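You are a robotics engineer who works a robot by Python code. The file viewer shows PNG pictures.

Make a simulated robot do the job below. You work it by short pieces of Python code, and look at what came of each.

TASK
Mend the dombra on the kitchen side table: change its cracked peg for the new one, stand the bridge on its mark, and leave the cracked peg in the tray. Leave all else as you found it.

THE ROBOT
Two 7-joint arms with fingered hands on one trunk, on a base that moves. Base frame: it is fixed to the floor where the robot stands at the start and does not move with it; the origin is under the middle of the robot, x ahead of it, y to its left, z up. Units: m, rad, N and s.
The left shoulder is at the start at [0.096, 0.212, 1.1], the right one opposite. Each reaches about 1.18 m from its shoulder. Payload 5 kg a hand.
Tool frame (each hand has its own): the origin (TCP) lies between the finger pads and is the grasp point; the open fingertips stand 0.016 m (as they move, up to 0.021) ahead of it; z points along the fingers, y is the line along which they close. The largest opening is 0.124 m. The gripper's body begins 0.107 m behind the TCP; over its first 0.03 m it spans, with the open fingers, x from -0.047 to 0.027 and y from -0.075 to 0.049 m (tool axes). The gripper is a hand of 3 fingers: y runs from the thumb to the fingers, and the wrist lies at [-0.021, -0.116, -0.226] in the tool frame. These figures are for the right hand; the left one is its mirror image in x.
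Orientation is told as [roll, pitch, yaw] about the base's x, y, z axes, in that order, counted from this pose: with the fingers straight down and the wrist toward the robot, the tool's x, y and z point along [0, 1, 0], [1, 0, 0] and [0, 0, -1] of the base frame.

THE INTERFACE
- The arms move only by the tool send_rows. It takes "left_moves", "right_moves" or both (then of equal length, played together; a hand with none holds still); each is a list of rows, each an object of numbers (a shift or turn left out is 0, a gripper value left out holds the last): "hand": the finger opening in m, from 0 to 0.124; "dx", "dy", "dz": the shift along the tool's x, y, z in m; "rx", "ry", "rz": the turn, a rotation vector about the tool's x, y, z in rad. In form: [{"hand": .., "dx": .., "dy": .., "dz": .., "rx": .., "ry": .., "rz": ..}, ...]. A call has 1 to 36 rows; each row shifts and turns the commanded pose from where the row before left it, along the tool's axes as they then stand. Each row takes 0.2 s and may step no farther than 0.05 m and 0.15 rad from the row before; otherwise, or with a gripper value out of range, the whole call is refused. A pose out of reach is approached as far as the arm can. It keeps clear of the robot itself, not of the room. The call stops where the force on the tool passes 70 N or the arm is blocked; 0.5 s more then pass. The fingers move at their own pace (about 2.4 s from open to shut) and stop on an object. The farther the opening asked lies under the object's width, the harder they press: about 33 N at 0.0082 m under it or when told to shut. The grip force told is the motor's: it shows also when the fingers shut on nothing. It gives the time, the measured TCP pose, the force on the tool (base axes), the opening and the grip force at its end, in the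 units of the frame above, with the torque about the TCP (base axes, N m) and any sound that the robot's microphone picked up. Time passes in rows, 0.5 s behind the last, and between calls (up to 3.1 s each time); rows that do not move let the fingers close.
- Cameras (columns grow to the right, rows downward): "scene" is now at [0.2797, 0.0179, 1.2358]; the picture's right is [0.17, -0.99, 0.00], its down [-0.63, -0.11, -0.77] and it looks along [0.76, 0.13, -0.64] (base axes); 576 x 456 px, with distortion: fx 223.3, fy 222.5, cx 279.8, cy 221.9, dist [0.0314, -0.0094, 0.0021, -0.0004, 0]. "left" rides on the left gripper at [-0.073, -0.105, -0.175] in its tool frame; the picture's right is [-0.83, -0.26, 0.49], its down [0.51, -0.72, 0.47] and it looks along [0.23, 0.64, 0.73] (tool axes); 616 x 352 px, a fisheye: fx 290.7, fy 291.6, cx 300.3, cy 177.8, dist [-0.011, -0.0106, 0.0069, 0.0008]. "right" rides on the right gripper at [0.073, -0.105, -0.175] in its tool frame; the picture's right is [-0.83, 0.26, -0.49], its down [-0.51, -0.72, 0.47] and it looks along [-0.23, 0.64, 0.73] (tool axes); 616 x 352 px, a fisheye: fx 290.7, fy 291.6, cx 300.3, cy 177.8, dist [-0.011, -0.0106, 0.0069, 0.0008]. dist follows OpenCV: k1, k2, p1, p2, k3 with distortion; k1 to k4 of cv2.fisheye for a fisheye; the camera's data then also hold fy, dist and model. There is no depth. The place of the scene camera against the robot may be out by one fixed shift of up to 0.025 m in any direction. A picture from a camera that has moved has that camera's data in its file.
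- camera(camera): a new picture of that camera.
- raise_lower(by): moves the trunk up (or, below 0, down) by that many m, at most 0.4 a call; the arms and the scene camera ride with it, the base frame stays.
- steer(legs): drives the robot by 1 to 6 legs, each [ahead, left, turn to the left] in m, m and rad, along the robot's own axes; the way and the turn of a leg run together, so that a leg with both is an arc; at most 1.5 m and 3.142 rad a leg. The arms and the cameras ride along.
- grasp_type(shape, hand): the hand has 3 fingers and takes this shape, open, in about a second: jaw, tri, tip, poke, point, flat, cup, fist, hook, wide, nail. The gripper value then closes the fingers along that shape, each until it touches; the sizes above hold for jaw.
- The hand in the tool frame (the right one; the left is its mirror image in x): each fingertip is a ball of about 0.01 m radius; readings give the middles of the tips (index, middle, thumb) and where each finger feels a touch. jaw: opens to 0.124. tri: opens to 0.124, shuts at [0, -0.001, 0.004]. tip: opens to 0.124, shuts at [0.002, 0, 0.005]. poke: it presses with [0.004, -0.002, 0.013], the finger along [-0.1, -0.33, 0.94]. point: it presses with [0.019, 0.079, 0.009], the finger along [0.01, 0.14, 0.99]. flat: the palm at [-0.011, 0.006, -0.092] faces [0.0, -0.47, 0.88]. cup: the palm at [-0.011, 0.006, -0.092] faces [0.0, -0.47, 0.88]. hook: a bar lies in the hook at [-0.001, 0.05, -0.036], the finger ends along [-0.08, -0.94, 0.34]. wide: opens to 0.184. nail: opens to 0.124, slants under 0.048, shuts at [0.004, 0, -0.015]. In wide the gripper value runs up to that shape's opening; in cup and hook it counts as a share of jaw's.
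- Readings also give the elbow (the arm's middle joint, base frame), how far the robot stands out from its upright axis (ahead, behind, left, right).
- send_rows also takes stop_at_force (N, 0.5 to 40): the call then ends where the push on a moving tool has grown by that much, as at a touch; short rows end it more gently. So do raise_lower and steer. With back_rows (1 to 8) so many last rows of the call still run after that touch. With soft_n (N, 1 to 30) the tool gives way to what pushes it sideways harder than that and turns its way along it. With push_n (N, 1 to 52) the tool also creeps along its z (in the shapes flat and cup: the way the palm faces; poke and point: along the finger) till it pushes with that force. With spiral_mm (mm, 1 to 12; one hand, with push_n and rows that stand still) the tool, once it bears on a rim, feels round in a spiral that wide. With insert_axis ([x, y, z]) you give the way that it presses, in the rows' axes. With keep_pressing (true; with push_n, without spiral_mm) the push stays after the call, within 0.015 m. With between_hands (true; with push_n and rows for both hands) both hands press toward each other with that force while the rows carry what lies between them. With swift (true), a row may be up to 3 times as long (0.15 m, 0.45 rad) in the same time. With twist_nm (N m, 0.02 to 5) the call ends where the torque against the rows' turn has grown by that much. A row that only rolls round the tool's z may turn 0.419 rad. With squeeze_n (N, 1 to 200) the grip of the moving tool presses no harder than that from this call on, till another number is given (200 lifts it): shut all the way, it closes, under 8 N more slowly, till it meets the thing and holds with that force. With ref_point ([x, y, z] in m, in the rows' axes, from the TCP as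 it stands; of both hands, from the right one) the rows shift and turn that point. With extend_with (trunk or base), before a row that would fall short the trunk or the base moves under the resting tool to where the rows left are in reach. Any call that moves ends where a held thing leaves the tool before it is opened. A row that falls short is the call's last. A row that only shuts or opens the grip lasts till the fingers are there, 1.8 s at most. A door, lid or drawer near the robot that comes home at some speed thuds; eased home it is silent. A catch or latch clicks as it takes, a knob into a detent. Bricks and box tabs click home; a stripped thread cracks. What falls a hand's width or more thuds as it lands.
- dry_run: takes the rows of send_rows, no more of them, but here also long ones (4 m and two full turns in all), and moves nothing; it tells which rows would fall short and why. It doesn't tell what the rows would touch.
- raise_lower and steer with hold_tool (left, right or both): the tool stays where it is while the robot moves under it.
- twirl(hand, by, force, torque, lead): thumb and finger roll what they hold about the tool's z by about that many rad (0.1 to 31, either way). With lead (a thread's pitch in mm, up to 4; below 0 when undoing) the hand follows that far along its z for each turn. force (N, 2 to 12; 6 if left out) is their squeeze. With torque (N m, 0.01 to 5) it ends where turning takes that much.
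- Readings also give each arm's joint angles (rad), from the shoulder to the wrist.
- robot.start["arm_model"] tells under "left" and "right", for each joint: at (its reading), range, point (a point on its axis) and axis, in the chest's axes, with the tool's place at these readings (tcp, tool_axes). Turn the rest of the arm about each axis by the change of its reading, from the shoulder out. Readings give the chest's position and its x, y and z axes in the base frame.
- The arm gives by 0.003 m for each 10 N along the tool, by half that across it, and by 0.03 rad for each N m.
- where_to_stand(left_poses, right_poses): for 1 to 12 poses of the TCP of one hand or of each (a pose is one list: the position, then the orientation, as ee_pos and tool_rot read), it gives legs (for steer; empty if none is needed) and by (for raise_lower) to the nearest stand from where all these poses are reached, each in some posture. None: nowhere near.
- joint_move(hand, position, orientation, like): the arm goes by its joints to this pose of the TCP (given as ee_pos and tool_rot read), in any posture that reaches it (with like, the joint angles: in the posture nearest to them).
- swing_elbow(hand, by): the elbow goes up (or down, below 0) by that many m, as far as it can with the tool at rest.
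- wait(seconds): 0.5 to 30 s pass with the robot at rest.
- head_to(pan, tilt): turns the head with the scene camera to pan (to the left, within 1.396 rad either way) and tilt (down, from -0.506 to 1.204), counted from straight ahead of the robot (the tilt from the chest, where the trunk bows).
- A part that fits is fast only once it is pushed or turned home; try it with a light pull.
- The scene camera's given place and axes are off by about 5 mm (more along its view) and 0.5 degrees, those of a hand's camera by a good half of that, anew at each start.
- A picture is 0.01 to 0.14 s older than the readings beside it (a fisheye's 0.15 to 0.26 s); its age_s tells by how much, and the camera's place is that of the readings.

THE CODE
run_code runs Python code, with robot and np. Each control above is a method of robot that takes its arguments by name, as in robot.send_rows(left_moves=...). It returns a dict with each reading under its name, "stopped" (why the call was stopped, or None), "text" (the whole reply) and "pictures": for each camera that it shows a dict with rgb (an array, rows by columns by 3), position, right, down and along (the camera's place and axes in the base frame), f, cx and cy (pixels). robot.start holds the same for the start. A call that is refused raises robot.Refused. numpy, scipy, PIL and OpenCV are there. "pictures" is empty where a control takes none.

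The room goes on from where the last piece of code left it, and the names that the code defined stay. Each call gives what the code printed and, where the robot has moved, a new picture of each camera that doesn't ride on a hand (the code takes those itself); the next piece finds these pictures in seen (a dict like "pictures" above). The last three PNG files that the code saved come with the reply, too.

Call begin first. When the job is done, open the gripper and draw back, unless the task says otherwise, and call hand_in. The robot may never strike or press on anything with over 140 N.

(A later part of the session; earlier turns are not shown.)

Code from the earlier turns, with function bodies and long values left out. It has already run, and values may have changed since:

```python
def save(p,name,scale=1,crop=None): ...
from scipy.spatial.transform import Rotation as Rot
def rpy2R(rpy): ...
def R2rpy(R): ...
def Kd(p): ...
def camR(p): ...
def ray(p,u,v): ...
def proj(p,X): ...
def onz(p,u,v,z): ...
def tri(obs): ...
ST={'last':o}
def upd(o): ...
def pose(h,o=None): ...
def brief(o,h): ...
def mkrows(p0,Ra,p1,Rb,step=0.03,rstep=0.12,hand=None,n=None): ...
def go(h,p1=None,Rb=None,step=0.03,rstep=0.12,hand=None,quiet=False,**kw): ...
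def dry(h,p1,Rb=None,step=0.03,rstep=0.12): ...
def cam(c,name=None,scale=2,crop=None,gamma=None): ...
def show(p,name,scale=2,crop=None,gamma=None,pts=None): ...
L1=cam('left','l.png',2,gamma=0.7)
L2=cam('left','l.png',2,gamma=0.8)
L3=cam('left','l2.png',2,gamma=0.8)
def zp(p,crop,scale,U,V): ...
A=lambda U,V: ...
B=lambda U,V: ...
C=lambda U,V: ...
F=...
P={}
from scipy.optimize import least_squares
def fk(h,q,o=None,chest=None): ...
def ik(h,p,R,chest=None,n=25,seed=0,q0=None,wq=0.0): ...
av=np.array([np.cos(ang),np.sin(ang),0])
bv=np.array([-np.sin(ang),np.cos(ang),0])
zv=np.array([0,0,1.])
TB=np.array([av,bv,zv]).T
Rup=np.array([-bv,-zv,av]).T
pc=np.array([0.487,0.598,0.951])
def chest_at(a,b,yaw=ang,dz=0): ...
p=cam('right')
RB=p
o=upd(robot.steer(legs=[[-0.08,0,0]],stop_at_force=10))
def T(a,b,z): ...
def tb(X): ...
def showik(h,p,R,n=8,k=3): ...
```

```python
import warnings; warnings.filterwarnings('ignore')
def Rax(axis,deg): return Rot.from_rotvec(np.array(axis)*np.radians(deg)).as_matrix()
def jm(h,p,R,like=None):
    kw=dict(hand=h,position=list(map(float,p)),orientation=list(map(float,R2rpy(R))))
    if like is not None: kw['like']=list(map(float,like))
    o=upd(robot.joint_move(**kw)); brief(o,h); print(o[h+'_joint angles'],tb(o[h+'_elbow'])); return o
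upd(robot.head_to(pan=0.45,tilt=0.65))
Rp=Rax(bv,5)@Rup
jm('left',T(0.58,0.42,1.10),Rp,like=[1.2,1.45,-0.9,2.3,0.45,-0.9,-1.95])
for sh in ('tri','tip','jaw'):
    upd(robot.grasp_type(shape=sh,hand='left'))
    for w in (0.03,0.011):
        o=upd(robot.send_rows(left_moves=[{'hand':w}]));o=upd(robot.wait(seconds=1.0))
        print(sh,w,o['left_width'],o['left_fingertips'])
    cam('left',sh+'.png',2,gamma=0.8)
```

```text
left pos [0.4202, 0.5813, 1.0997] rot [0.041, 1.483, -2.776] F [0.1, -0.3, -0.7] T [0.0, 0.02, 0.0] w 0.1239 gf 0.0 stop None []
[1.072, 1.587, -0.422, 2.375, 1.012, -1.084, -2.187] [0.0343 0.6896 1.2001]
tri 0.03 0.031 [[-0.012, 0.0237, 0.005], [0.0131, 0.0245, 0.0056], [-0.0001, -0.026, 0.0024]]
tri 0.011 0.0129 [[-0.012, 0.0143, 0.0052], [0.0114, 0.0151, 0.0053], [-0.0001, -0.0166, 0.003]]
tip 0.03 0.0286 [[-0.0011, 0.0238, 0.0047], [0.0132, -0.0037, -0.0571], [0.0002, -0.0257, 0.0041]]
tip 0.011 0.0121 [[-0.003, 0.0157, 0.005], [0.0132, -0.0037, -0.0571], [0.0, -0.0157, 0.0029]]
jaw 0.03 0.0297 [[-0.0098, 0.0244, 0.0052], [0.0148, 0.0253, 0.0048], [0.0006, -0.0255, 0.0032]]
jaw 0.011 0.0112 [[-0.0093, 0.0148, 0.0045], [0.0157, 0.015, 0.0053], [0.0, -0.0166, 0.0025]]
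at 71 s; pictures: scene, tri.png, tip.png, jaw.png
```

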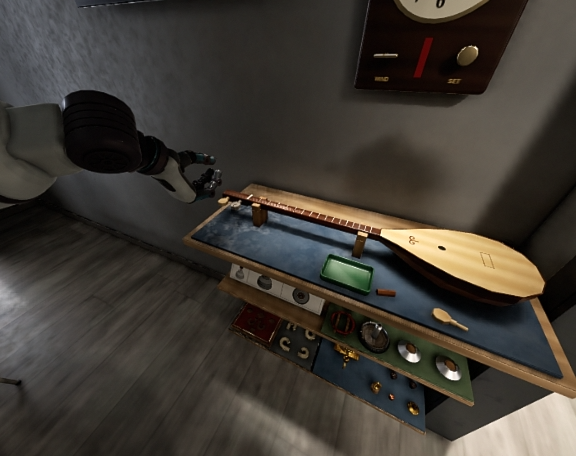

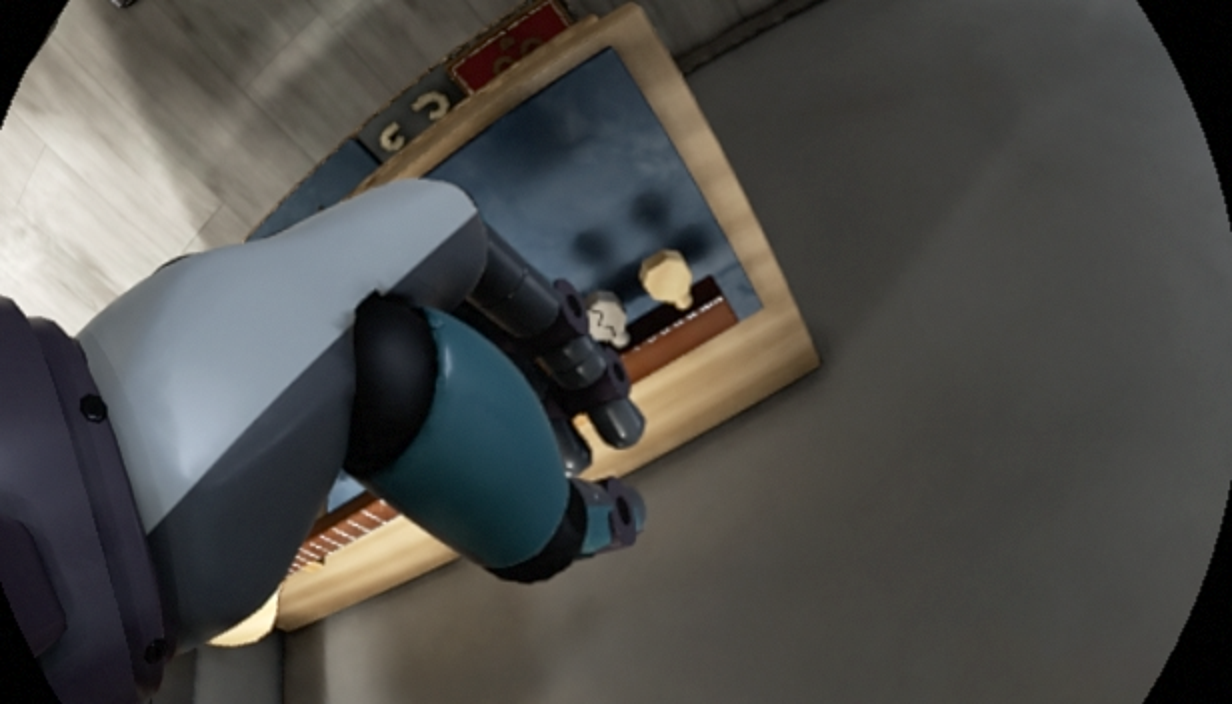

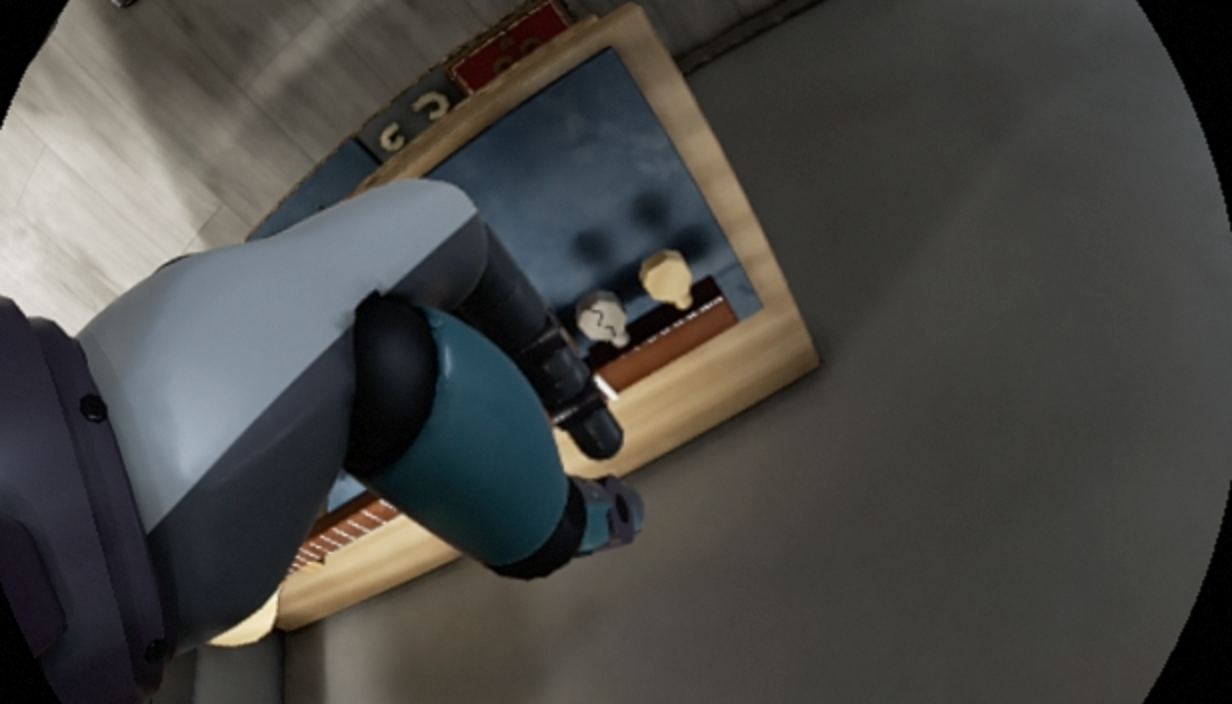

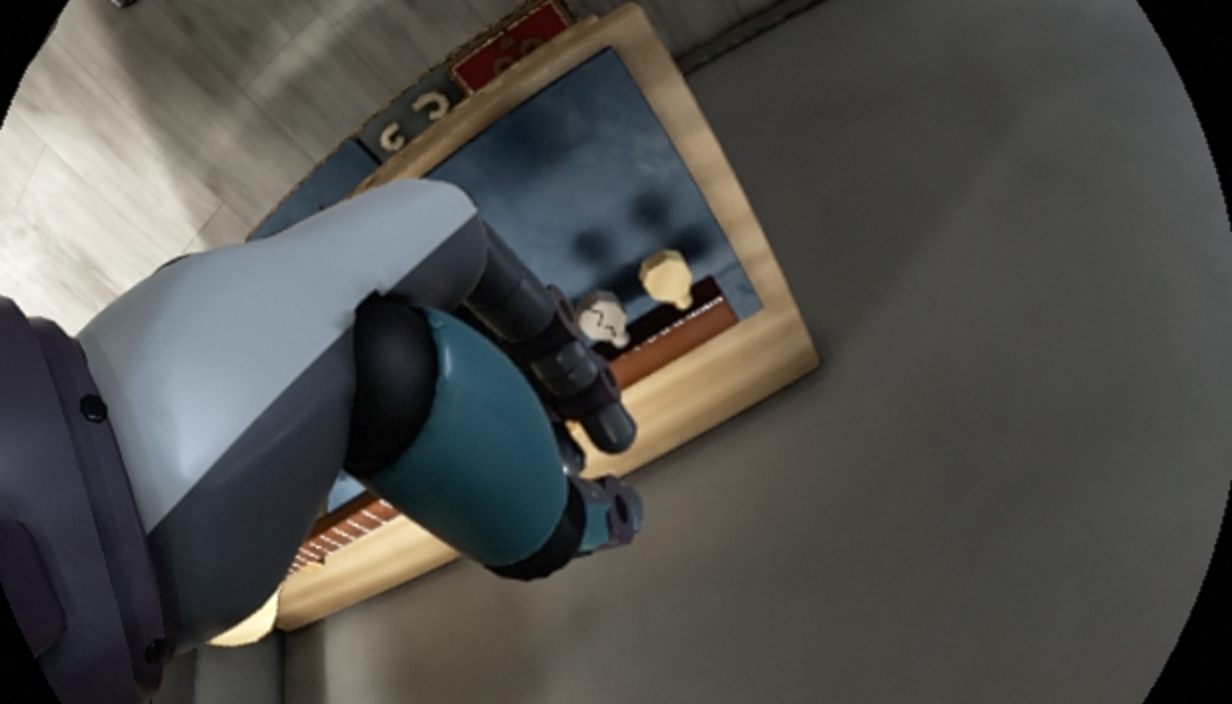

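```python
upd(robot.grasp_type(shape='tri',hand='left'))
upd(robot.send_rows(left_moves=[{'hand':0.07}]))
go('left',T(0.62,0.385,1.05),Rup,step=0.02);o=upd(robot.wait(seconds=0.6))
U1=cam('left','a.png',2,gamma=0.7);U1['tool']=pose('left')
go('left',T(0.585,0.39,0.985),Rup,step=0.02);o=upd(robot.wait(seconds=0.6))
U2=cam('left','b.png',2,gamma=0.7);U2['tool']=pose('left')
print(o['left_joint angles'],o['left_fingertips'])
show(U2,'c.png',8,(270,160,410,300),0.7,pts=list(P.values()))
```

```text
left pos [0.4667, 0.558, 1.0501] rot [-2.022, 1.564, 1.43] F [-0.2, 0.2, 0.6] T [0.02, -0.01, 0.03] w 0.069 gf 0.1 stop None ["left joints allow a turn about the tool's z of: [1.571, -5.236]"]
left pos [0.4315, 0.5546, 0.9837] rot [-1.41, 1.57, 2.051] F [-0.2, -0.6, 0.4] T [0.01, 0.03, -0.02] w 0.069 gf 0.0 stop None ["left joints allow a turn about the tool's z of: [1.571, -0.873]"]
[0.853, 1.473, -0.527, 2.403, 0.527, -0.997, -1.97] [[-0.0117, 0.0443, 0.0045], [0.0121, 0.0446, 0.0055], [-0.0001, -0.0468, 0.0045]]
at 78 s; pictures: scene, a.png, b.png, c.png
```

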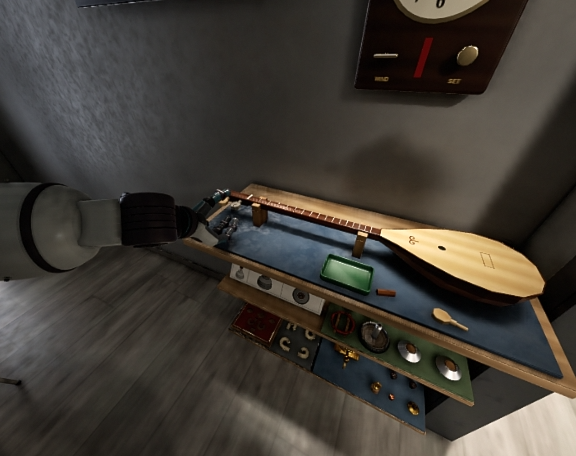

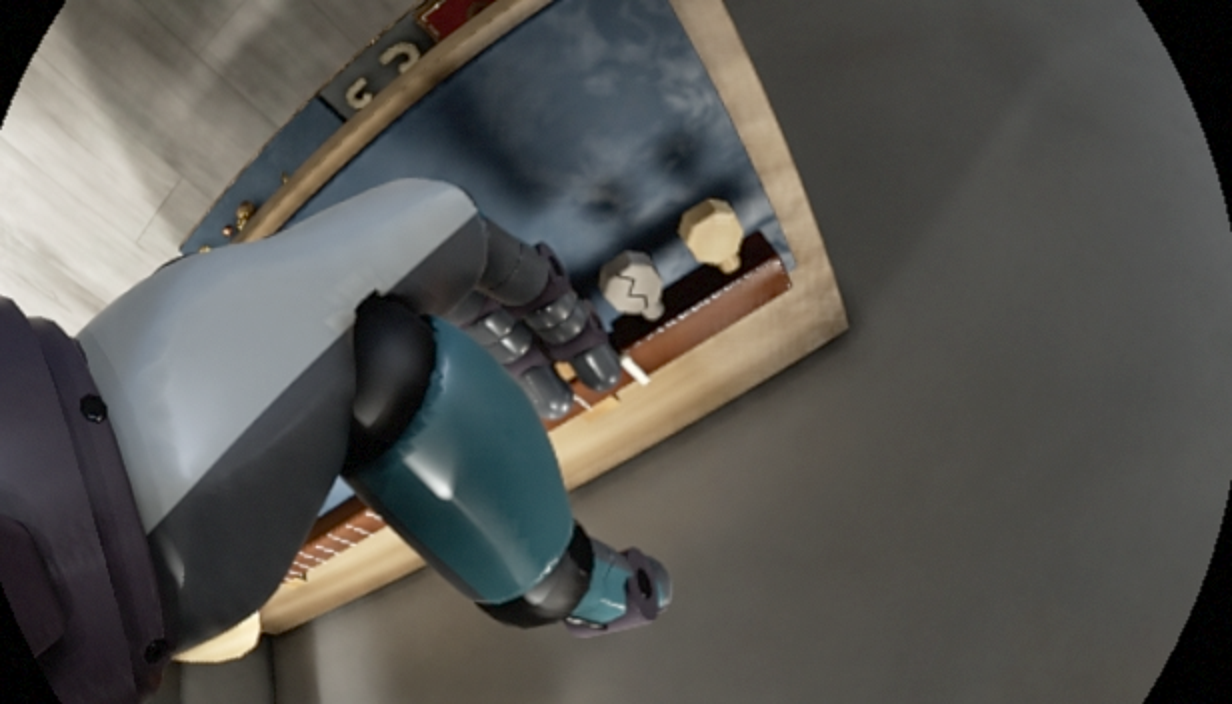

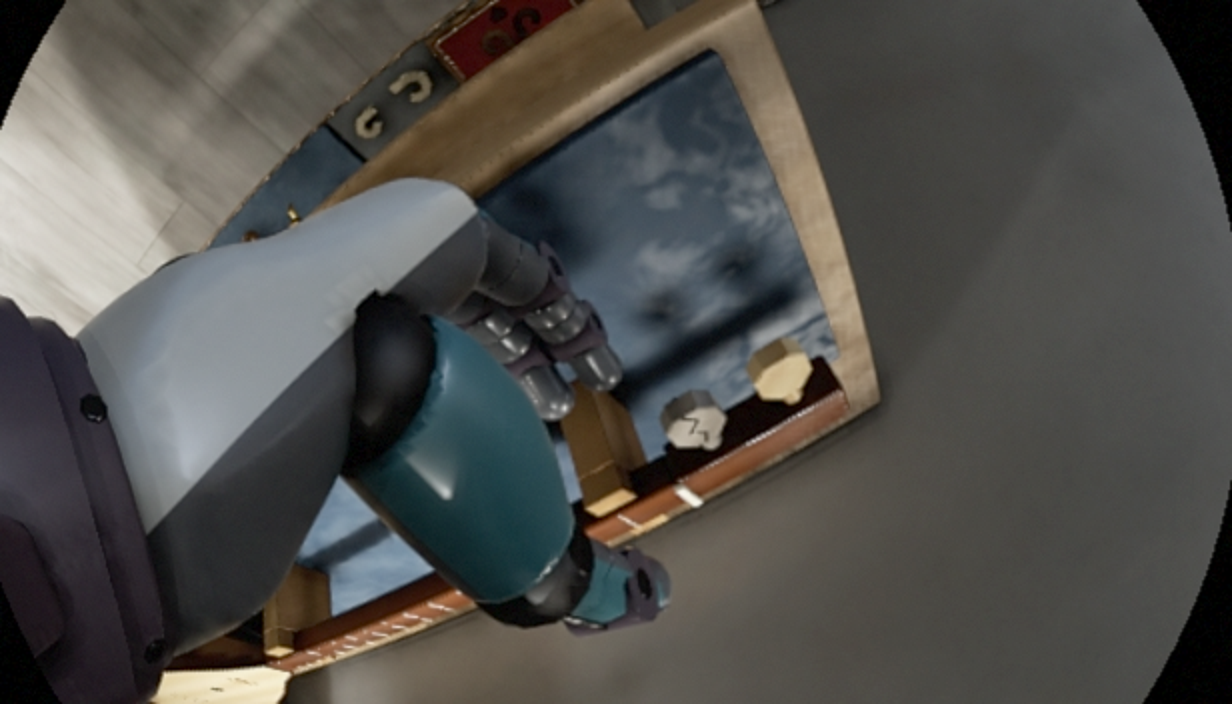

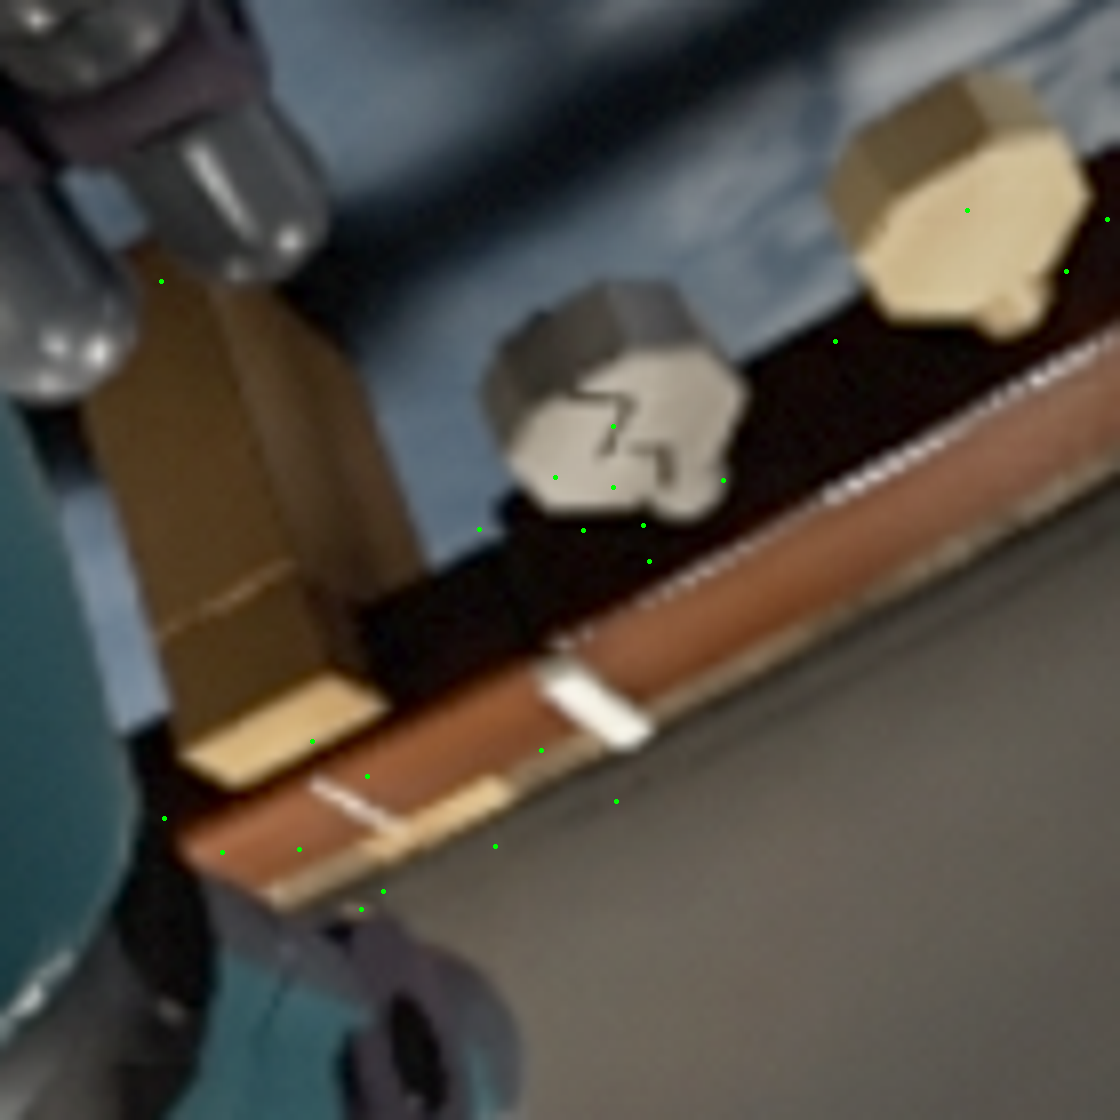

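```python
def snap(h,wait=0.6):
    upd(robot.wait(seconds=wait)); p=cam(h); p['tool']=pose(h); p['tips']=np.array(ST['last'][h+'_fingertips']); return p
go('left',T(0.60,0.39,1.05),Rup,step=0.02)
Ra=Rax(av,-45)@Rup; Rb=Rax(av,45)@Rax(bv,15)@Rup
dry('left',T(0.61,0.41,1.04),Ra); dry('left',T(0.61,0.41,1.04),Rb)
for nm,R in (('a',Ra),('b',Rb)): print(nm,tb(R@np.array([-0.073,-0.105,-0.175])),tb(R@np.array([0.23,0.64,0.73])))
show(U1,'a.png',8,(270,80,410,220),0.7)
show(U2,'b.png',8,(270,160,410,300),0.7)
show(U2,'c.png',8,(240,150,360,330),0.7,pts=[U2['tool'][0]+U2['tool'][1]@np.array(t) for t in [[-0.0117, 0.0443, 0.0045], [0.0121, 0.0446, 0.0055], [-0.0001, -0.0468, 0.0045]]])
```

```text
left pos [0.4467, 0.56, 1.0502] rot [1.565, 1.566, -1.255] F [0.1, 0.5, -0.5] T [-0.03, 0.02, 0.02] w 0.069 gf 0.1 stop None ["left joints allow a turn about the tool's z of: [1.396, -5.061]"]
every row is in reach
left fingertips at the last pose, as now bent (base frame): [[0.463, 0.561, 1.001], [0.468, 0.545, 1.018], [0.445, 0.613, 1.073]]
every row is in reach
left fingertips at the last pose, as now bent (base frame): [[0.433, 0.616, 1.018], [0.438, 0.6, 1.001], [0.476, 0.556, 1.071]]
a [-0.175   0.1259  0.0226] [ 0.73   -0.6152 -0.2899]
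b [-0.1419 -0.0521  0.1554] [ 0.5395  0.4081 -0.7334]
at 79 s; pictures: scene, a.png, b.png, c.png
```

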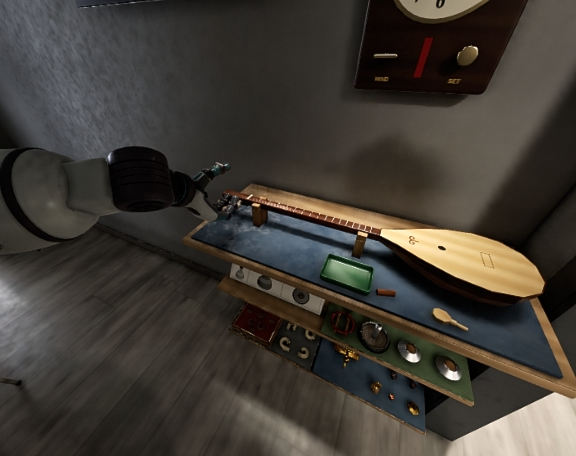

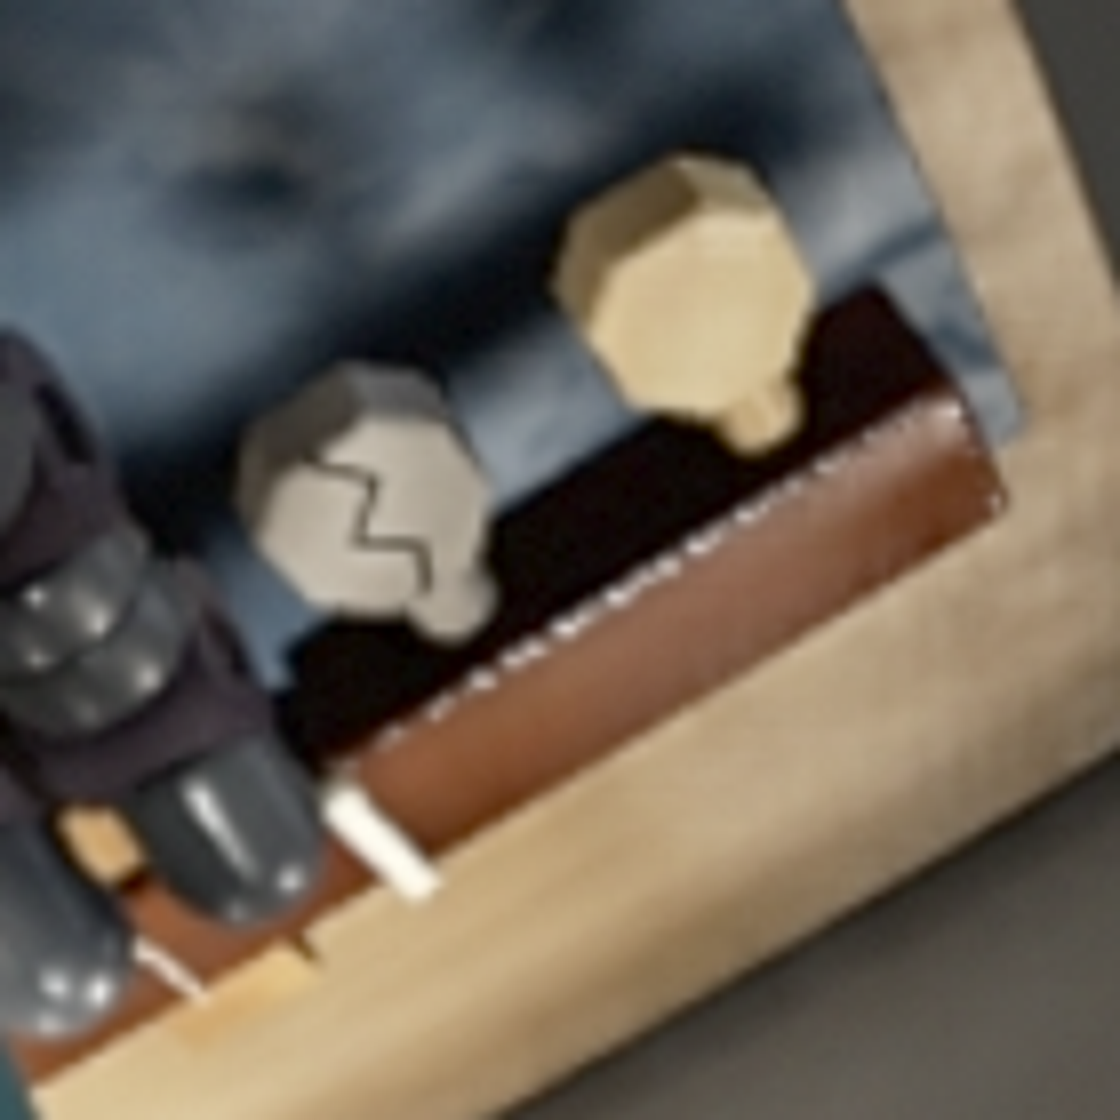

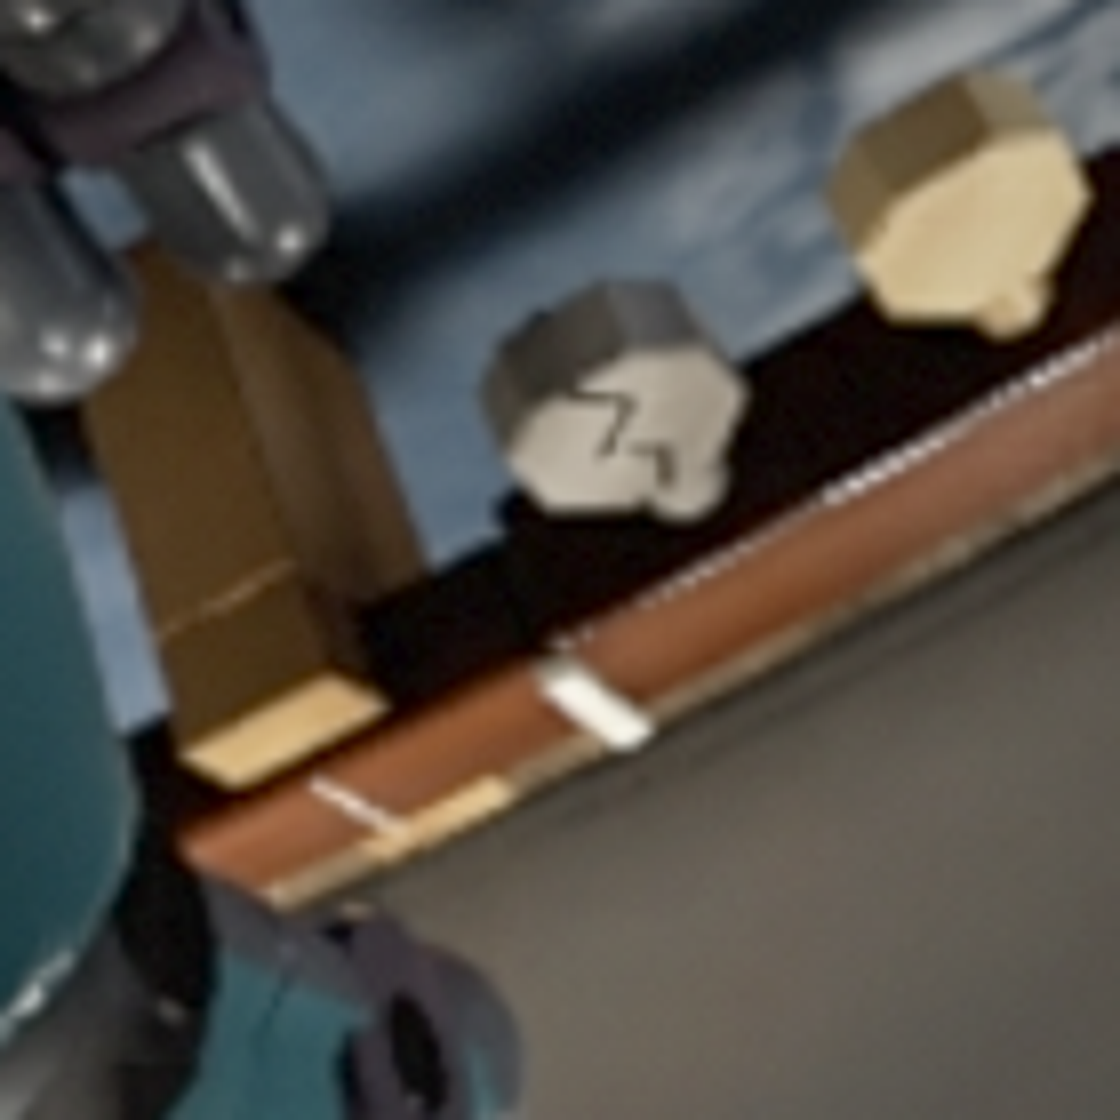

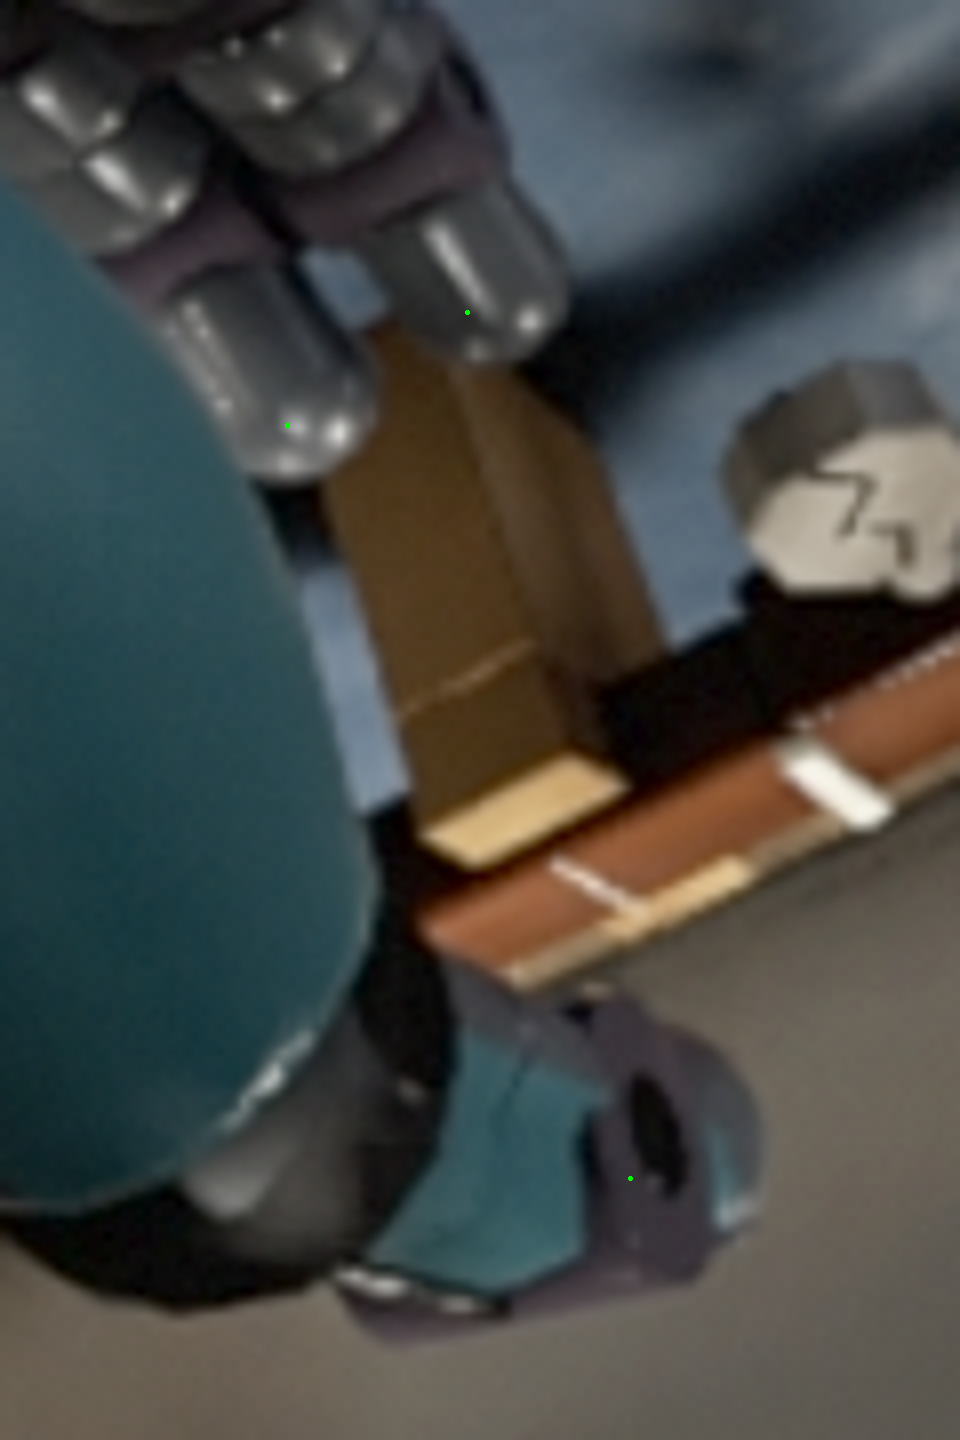

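```python
go('left',T(0.61,0.385,1.04),Ra); U3=snap('left')
go('left',T(0.63,0.39,1.04),Rb); U4=snap('left')
go('left',T(0.60,0.39,1.04),Rup)
def autocrop(p,X,half=70,dy=0):
    u,v=proj(p,X)[0]; x0=int(u-half);y0=int(v-half+dy); return (x0,y0,x0+2*half,y0+2*half)
c3=autocrop(U3,P['crk0']);c4=autocrop(U4,P['crk0']);print(c3,c4)
show(U3,'a.png',8,c3,0.7);show(U4,'b.png',8,c4,0.7)
```

```text
left pos [0.4595, 0.5583, 1.0409] rot [1.575, 0.782, -1.252] F [0.1, -0.3, 0.1] T [0.01, 0.0, 0.02] w 0.069 gf 0.1 stop None ["left joints allow a turn about the tool's z of: [2.269, -4.363]"]
left pos [0.474, 0.5666, 1.0406] rot [-1.322, 0.754, 2.248] F [-0.4, -0.4, 0.0] T [0.01, -0.02, 0.02] w 0.069 gf 0.1 stop None ["left joints allow a turn about the tool's z of: [0.873, -4.363]"]
left pos [0.4487, 0.5578, 1.0404] rot [0.586, 1.568, -2.231] F [0.8, 0.0, -0.2] T [0.02, 0.02, 0.05] w 0.069 gf 0.1 stop None ["left joints allow a turn about the tool's z of: [1.571, -5.236]"]
(318, 107, 458, 247) (206, 150, 346, 290)
at 87 s; pictures: scene, a.png, b.png
```

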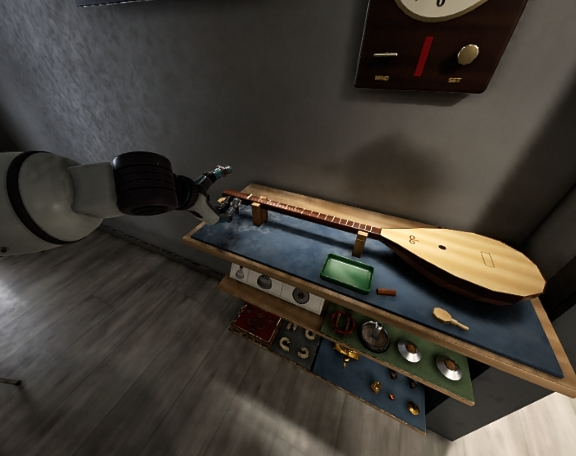

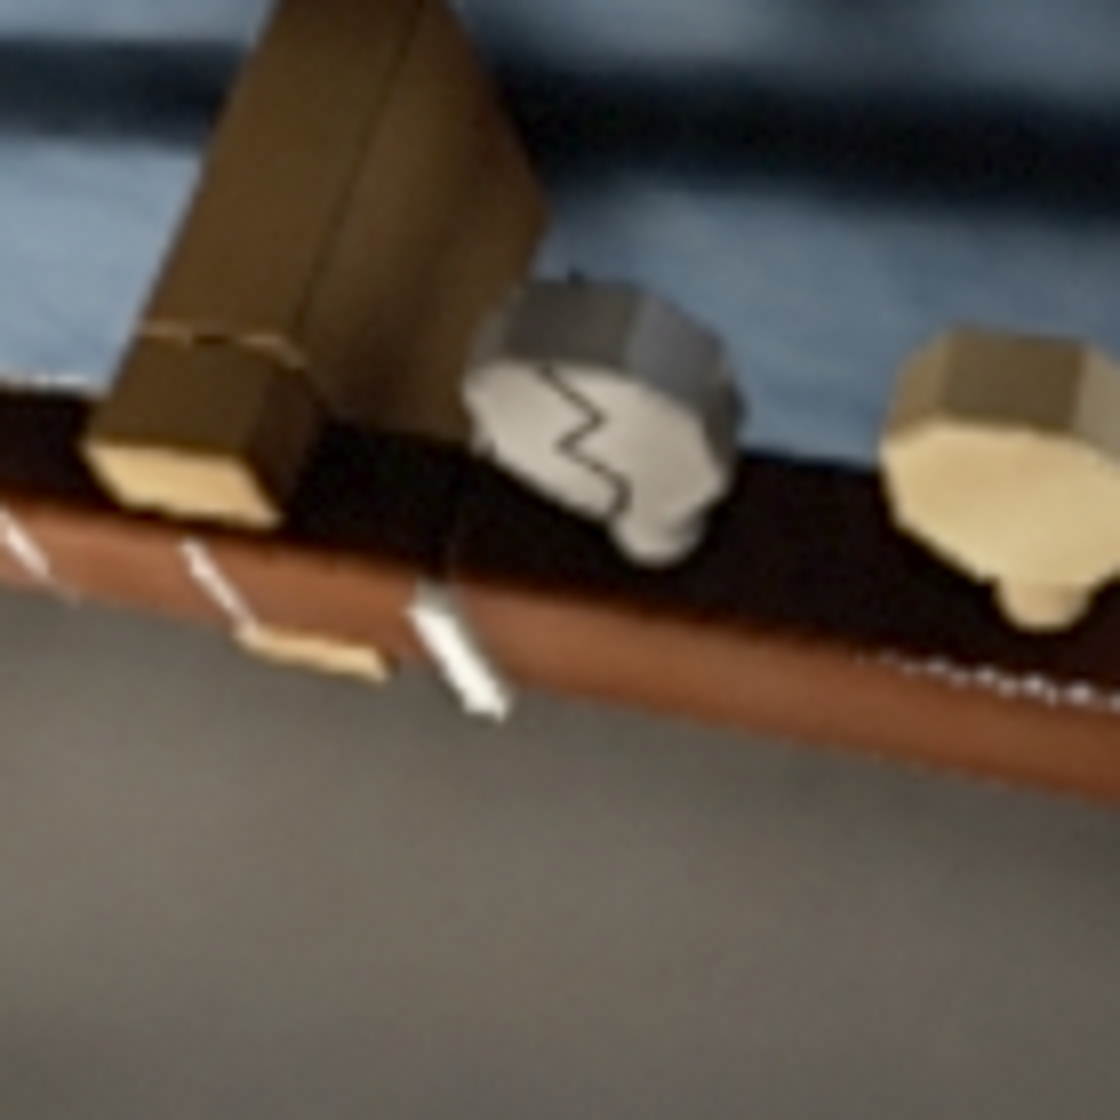

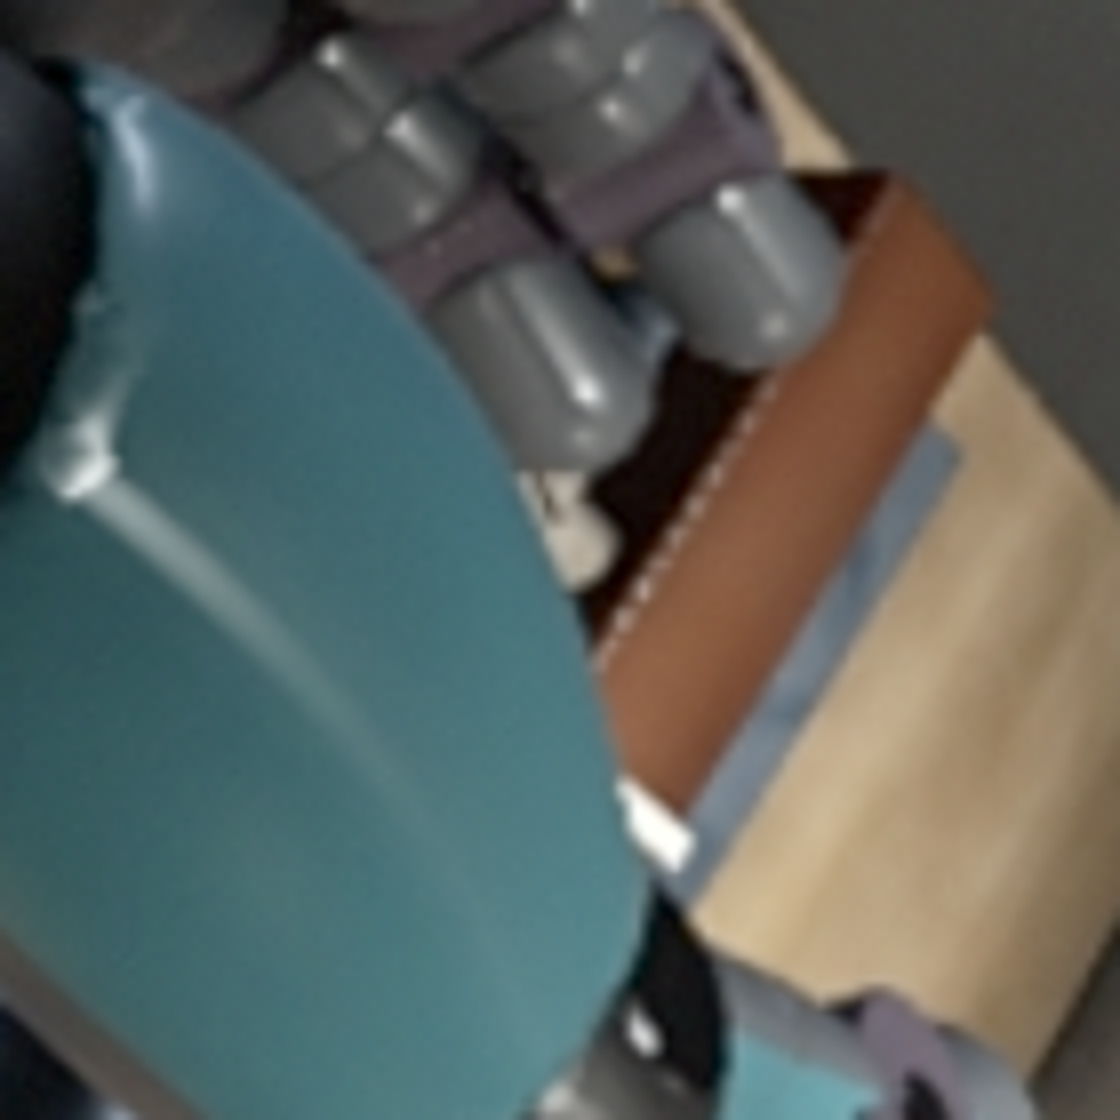

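```python
D=lambda U,V:zp(U1,(270,80),8,U,V);E=lambda U,V:zp(U2,(270,160),8,U,V);G=lambda U,V:zp(U3,c3,8,U,V);H=lambda U,V:zp(U4,c4,8,U,V)
add={
'crk0':[D(426,592),E(668,484),G(612,522),H(556,516)],
'crk1':[D(425,548),E(664,450),G(625,492)],
'crk2':[D(355,540),E(604,452),G(563,447)],
'crk3':[D(374,485),E(629,401),G(600,418)],
'crk4':[D(308,460),E(570,393),G(543,370)],
'crk_sideL':[D(488,498),E(747,398),G(732,485)],
'crk_endL':[D(362,420),E(625,352),G(625,372)],
'crk_sideR':[D(257,528),E(510,455),G(466,385)],
'good_sideR':[D(587,322),E(858,255),G(886,440)],
'good_sideL':[D(812,292),E(1088,198)],
'good_endL':[D(695,212),E(985,140),G(1072,442)],
'nut_far':[D(428,890),E(638,738),G(488,712),H(683,855)],
'nut_near':[D(340,798),E(557,678),G(428,612)],
'fret1_far':[D(204,997),E(400,828),G(248,625)],
'fret1_near':[E(315,783),G(188,543)],
'fork_near_a':[E(388,705),G(280,525)],
'fork_near_b':[E(330,675),G(238,463)],
'fork_near_c':[E(183,757),G(88,443)],
'fork_near_d':[E(232,787),G(130,508)],
'head_end_far':[D(1005,502),H(998,302)],
'head_end_near':[D(955,405),H(900,178)],
'head_end_bot':[D(880,285)],
}
FF={k:F[k]+add.get(k,[]) for k in F}
def corr(p,c,noise=None):
    q=dict(p);Rc=camR(p)
    Rn=Rc@Rot.from_rotvec(c[3:6]).as_matrix(); pos=np.array(p['position'])+Rc@c[:3]
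    if noise is not None: Rn=Rot.from_rotvec(noise[3:]).as_matrix()@Rn; pos=pos+noise[:3]
    q['position']=pos;q['right'],q['down'],q['along']=Rn.T; return q
ims=[L1,L2,L3,U1,U2,U3,U4]
keys=list(FF)
tipobs=[(U2,U2['tool'][0]+U2['tool'][1]@np.array(t),uv) for t,uv in zip([[-0.0117, 0.0443, 0.0045], [0.0121, 0.0446, 0.0055], [-0.0001, -0.0468, 0.0045]],[zp(0,(240,150),8,*x)[1:] for x in [(475,272),(283,385),(647,1135)]])]
def res(x):
    c=x[:6];od=x[6:9];nz=x[9:9+6*len(ims)].reshape(-1,6);X=x[9+6*len(ims):].reshape(-1,3)
    cams={}
    for i,p in enumerate(ims):
        q=corr(p,c,nz[i])
        if i<3:
            Rz=Rot.from_rotvec([0,0,od[2]]).as_matrix(); q['position']=Rz@q['position']+[od[0],od[1],0]
            for kk in ('right','down','along'): q[kk]=Rz@q[kk]
        cams[id(p)]=q
    r=[]
    for j,k in enumerate(keys):
        for p,u,v in FF[k]: r+=list((proj(cams[id(p)],X[j])[0]-[u,v])/0.5)
    for p,Xt,uv in tipobs: r+=list((proj(corr(p,c),Xt)[0]-uv)/1.2)
    r+=list(c/[.003,.003,.004,.006,.006,.006]); r+=list(od/[.002,.002,.003]); r+=list((nz/[.0005,.0005,.0005,.0015,.0015,.0015]).ravel())
    return np.array(r)
x0=np.r_[np.zeros(9+6*len(ims)),np.array([P[k] for k in keys]).ravel()]
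sol=least_squares(res,x0,loss='soft_l1',x_scale=0.001)
CL=sol.x[:6];print('cam',CL,'odo',sol.x[6:9],'rms',np.sqrt(np.mean(sol.fun**2)))
print(sol.x[9:9+6*len(ims)].reshape(-1,6))
P2=dict(zip(keys,sol.x[9+6*len(ims):].reshape(-1,3)))
for k in keys: print(k,tb(P2[k]))
```

```text
cam [-0.      0.0035  0.0023 -0.0016 -0.002   0.0013] odo [ 0.0002  0.0008 -0.0009] rms 0.6895895327449751
[[ 0.0002  0.0002 -0.0002  0.0011 -0.0005  0.0002]
 [-0.     -0.0002  0.0003 -0.0003 -0.0003 -0.0009]
 [-0.0001  0.     -0.0001  0.0001  0.0005  0.0003]
 [-0.      0.0002  0.0002  0.0002 -0.0004  0.    ]
 [ 0.     -0.0002  0.0002 -0.0001 -0.0006 -0.0006]
 [ 0.     -0.0004 -0.0012 -0.0004  0.0015 -0.    ]
 [-0.      0.0003  0.      0.0005  0.0001  0.0007]]
crk0 [0.6658 0.4173 0.9519]
crk1 [0.6581 0.4203 0.9518]
crk2 [0.651  0.4144 0.9514]
crk3 [0.6441 0.4209 0.9513]
crk4 [0.6356 0.4166 0.9512]
crk_sideR [0.6426 0.405  0.95  ]
crk_sideL [0.6586 0.4314 0.9498]
crk_endL [0.6362 0.4251 0.9498]
good_sideR [0.6429 0.4527 0.95  ]
good_sideL [0.6573 0.4799 0.9512]
good_endL [0.6363 0.4726 0.9503]
nut_far [0.7071 0.3916 0.9621]
nut_near [0.6797 0.3916 0.9615]
fret1_far [0.7062 0.3543 0.958 ]
fret1_near [0.6799 0.3547 0.9581]
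fork_near_a [0.6779 0.3683 0.9541]
fork_near_b [0.6632 0.3679 0.9535]
fork_near_c [0.6639 0.3445 0.9536]
fork_near_d [0.678  0.3446 0.9546]
fork_base [0.6642 0.3673 0.873 ]
fork_far_a [0.7224 0.3678 0.9532]
fork_far_d [0.7235 0.3438 0.9523]
head_end_far [0.7075 0.4894 0.9577]
head_end_near [0.6792 0.4882 0.9592]
head_end_bot [0.6784 0.4896 0.9365]
at 87 s; pictures: none, as the robot has not moved
```

```python
CAL={'left':CL}
def snap(h,wait=0.6):
    upd(robot.wait(seconds=wait)); p=cam(h); p['raw']=dict(p)
    if h in CAL: p=corr(p,CAL[h])
    p['tool']=pose(h); p['tips']=np.array(ST['last'][h+'_fingertips']); return p
def rep(h):
    p,R=pose(h); o=ST['last']
    print(h,'tb',tb(p),'F(tb)',tb(o[h+'_force']).round(1),'T(tb)',tb(o[h+'_wrist_torque']).round(3),'w',o[h+'_width'],'gf',o[h+'_gripper_force'],'axes',(TB.T@R).T.round(3).tolist())
def pegpts(c,ax,lat,t=0.012):
    n=np.cross(ax,lat); pts=[]
    for s,w in [(-0.016,0.007),(-0.008,0.014),(0.007,0.014),(0.016,0.005)]:
        for sg in (1,-1):
            for h in (t/2,-t/2): pts.append(c+s*ax+sg*w*lat+h*n)
    return pts
upd(robot.send_rows(left_moves=[{'hand':0.04}]))
go('left',T(0.60,0.418,0.99),Rup,step=0.02,quiet=True)
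go('left',T(0.605,0.418,0.945),Rup,step=0.01,stop_at_force=4);rep('left')
go('left',T(0.605,0.418,0.945),Rup,quiet=True)
U5=snap('left');rep('left')
show(U5,'a.png',8,autocrop(U5,T(0.65,0.418,0.945)),0.7,pts=pegpts(T(0.651,0.418,0.945),av,bv)+pegpts(T(0.651,0.466,0.945),av,bv)+[U5['tool'][0]+U5['tool'][1]@t for t in U5['tips']])
```

```text
left pos [0.4441, 0.586, 0.9444] rot [-1.956, 1.571, 1.5] F [0.6, 0.7, 0.4] T [0.0, 0.03, 0.02] w 0.0398 gf 0.1 stop None ['left_touch: [-, [0.0117, 0.0726, -0.04], -]', "left joints allow a turn about the tool's z of: [1.745, -0.873]"]
left tb [0.6056 0.4169 0.9444] F(tb) [0.8 0.5 0.4] T(tb) [0.009 0.028 0.02 ] w 0.0398 gf 0.1 axes [[-0.005, -1.0, 0.0], [-0.0, -0.0, -1.0], [1.0, -0.005, -0.0]]
left tb [0.6048 0.4182 0.9448] F(tb) [0.8 0.7 0.7] T(tb) [-0.009  0.003 -0.02 ] w 0.0409 gf 0.1 axes [[0.005, -1.0, -0.003], [0.001, 0.003, -1.0], [1.0, 0.005, 0.001]]
at 93 s; pictures: scene, a.png
```

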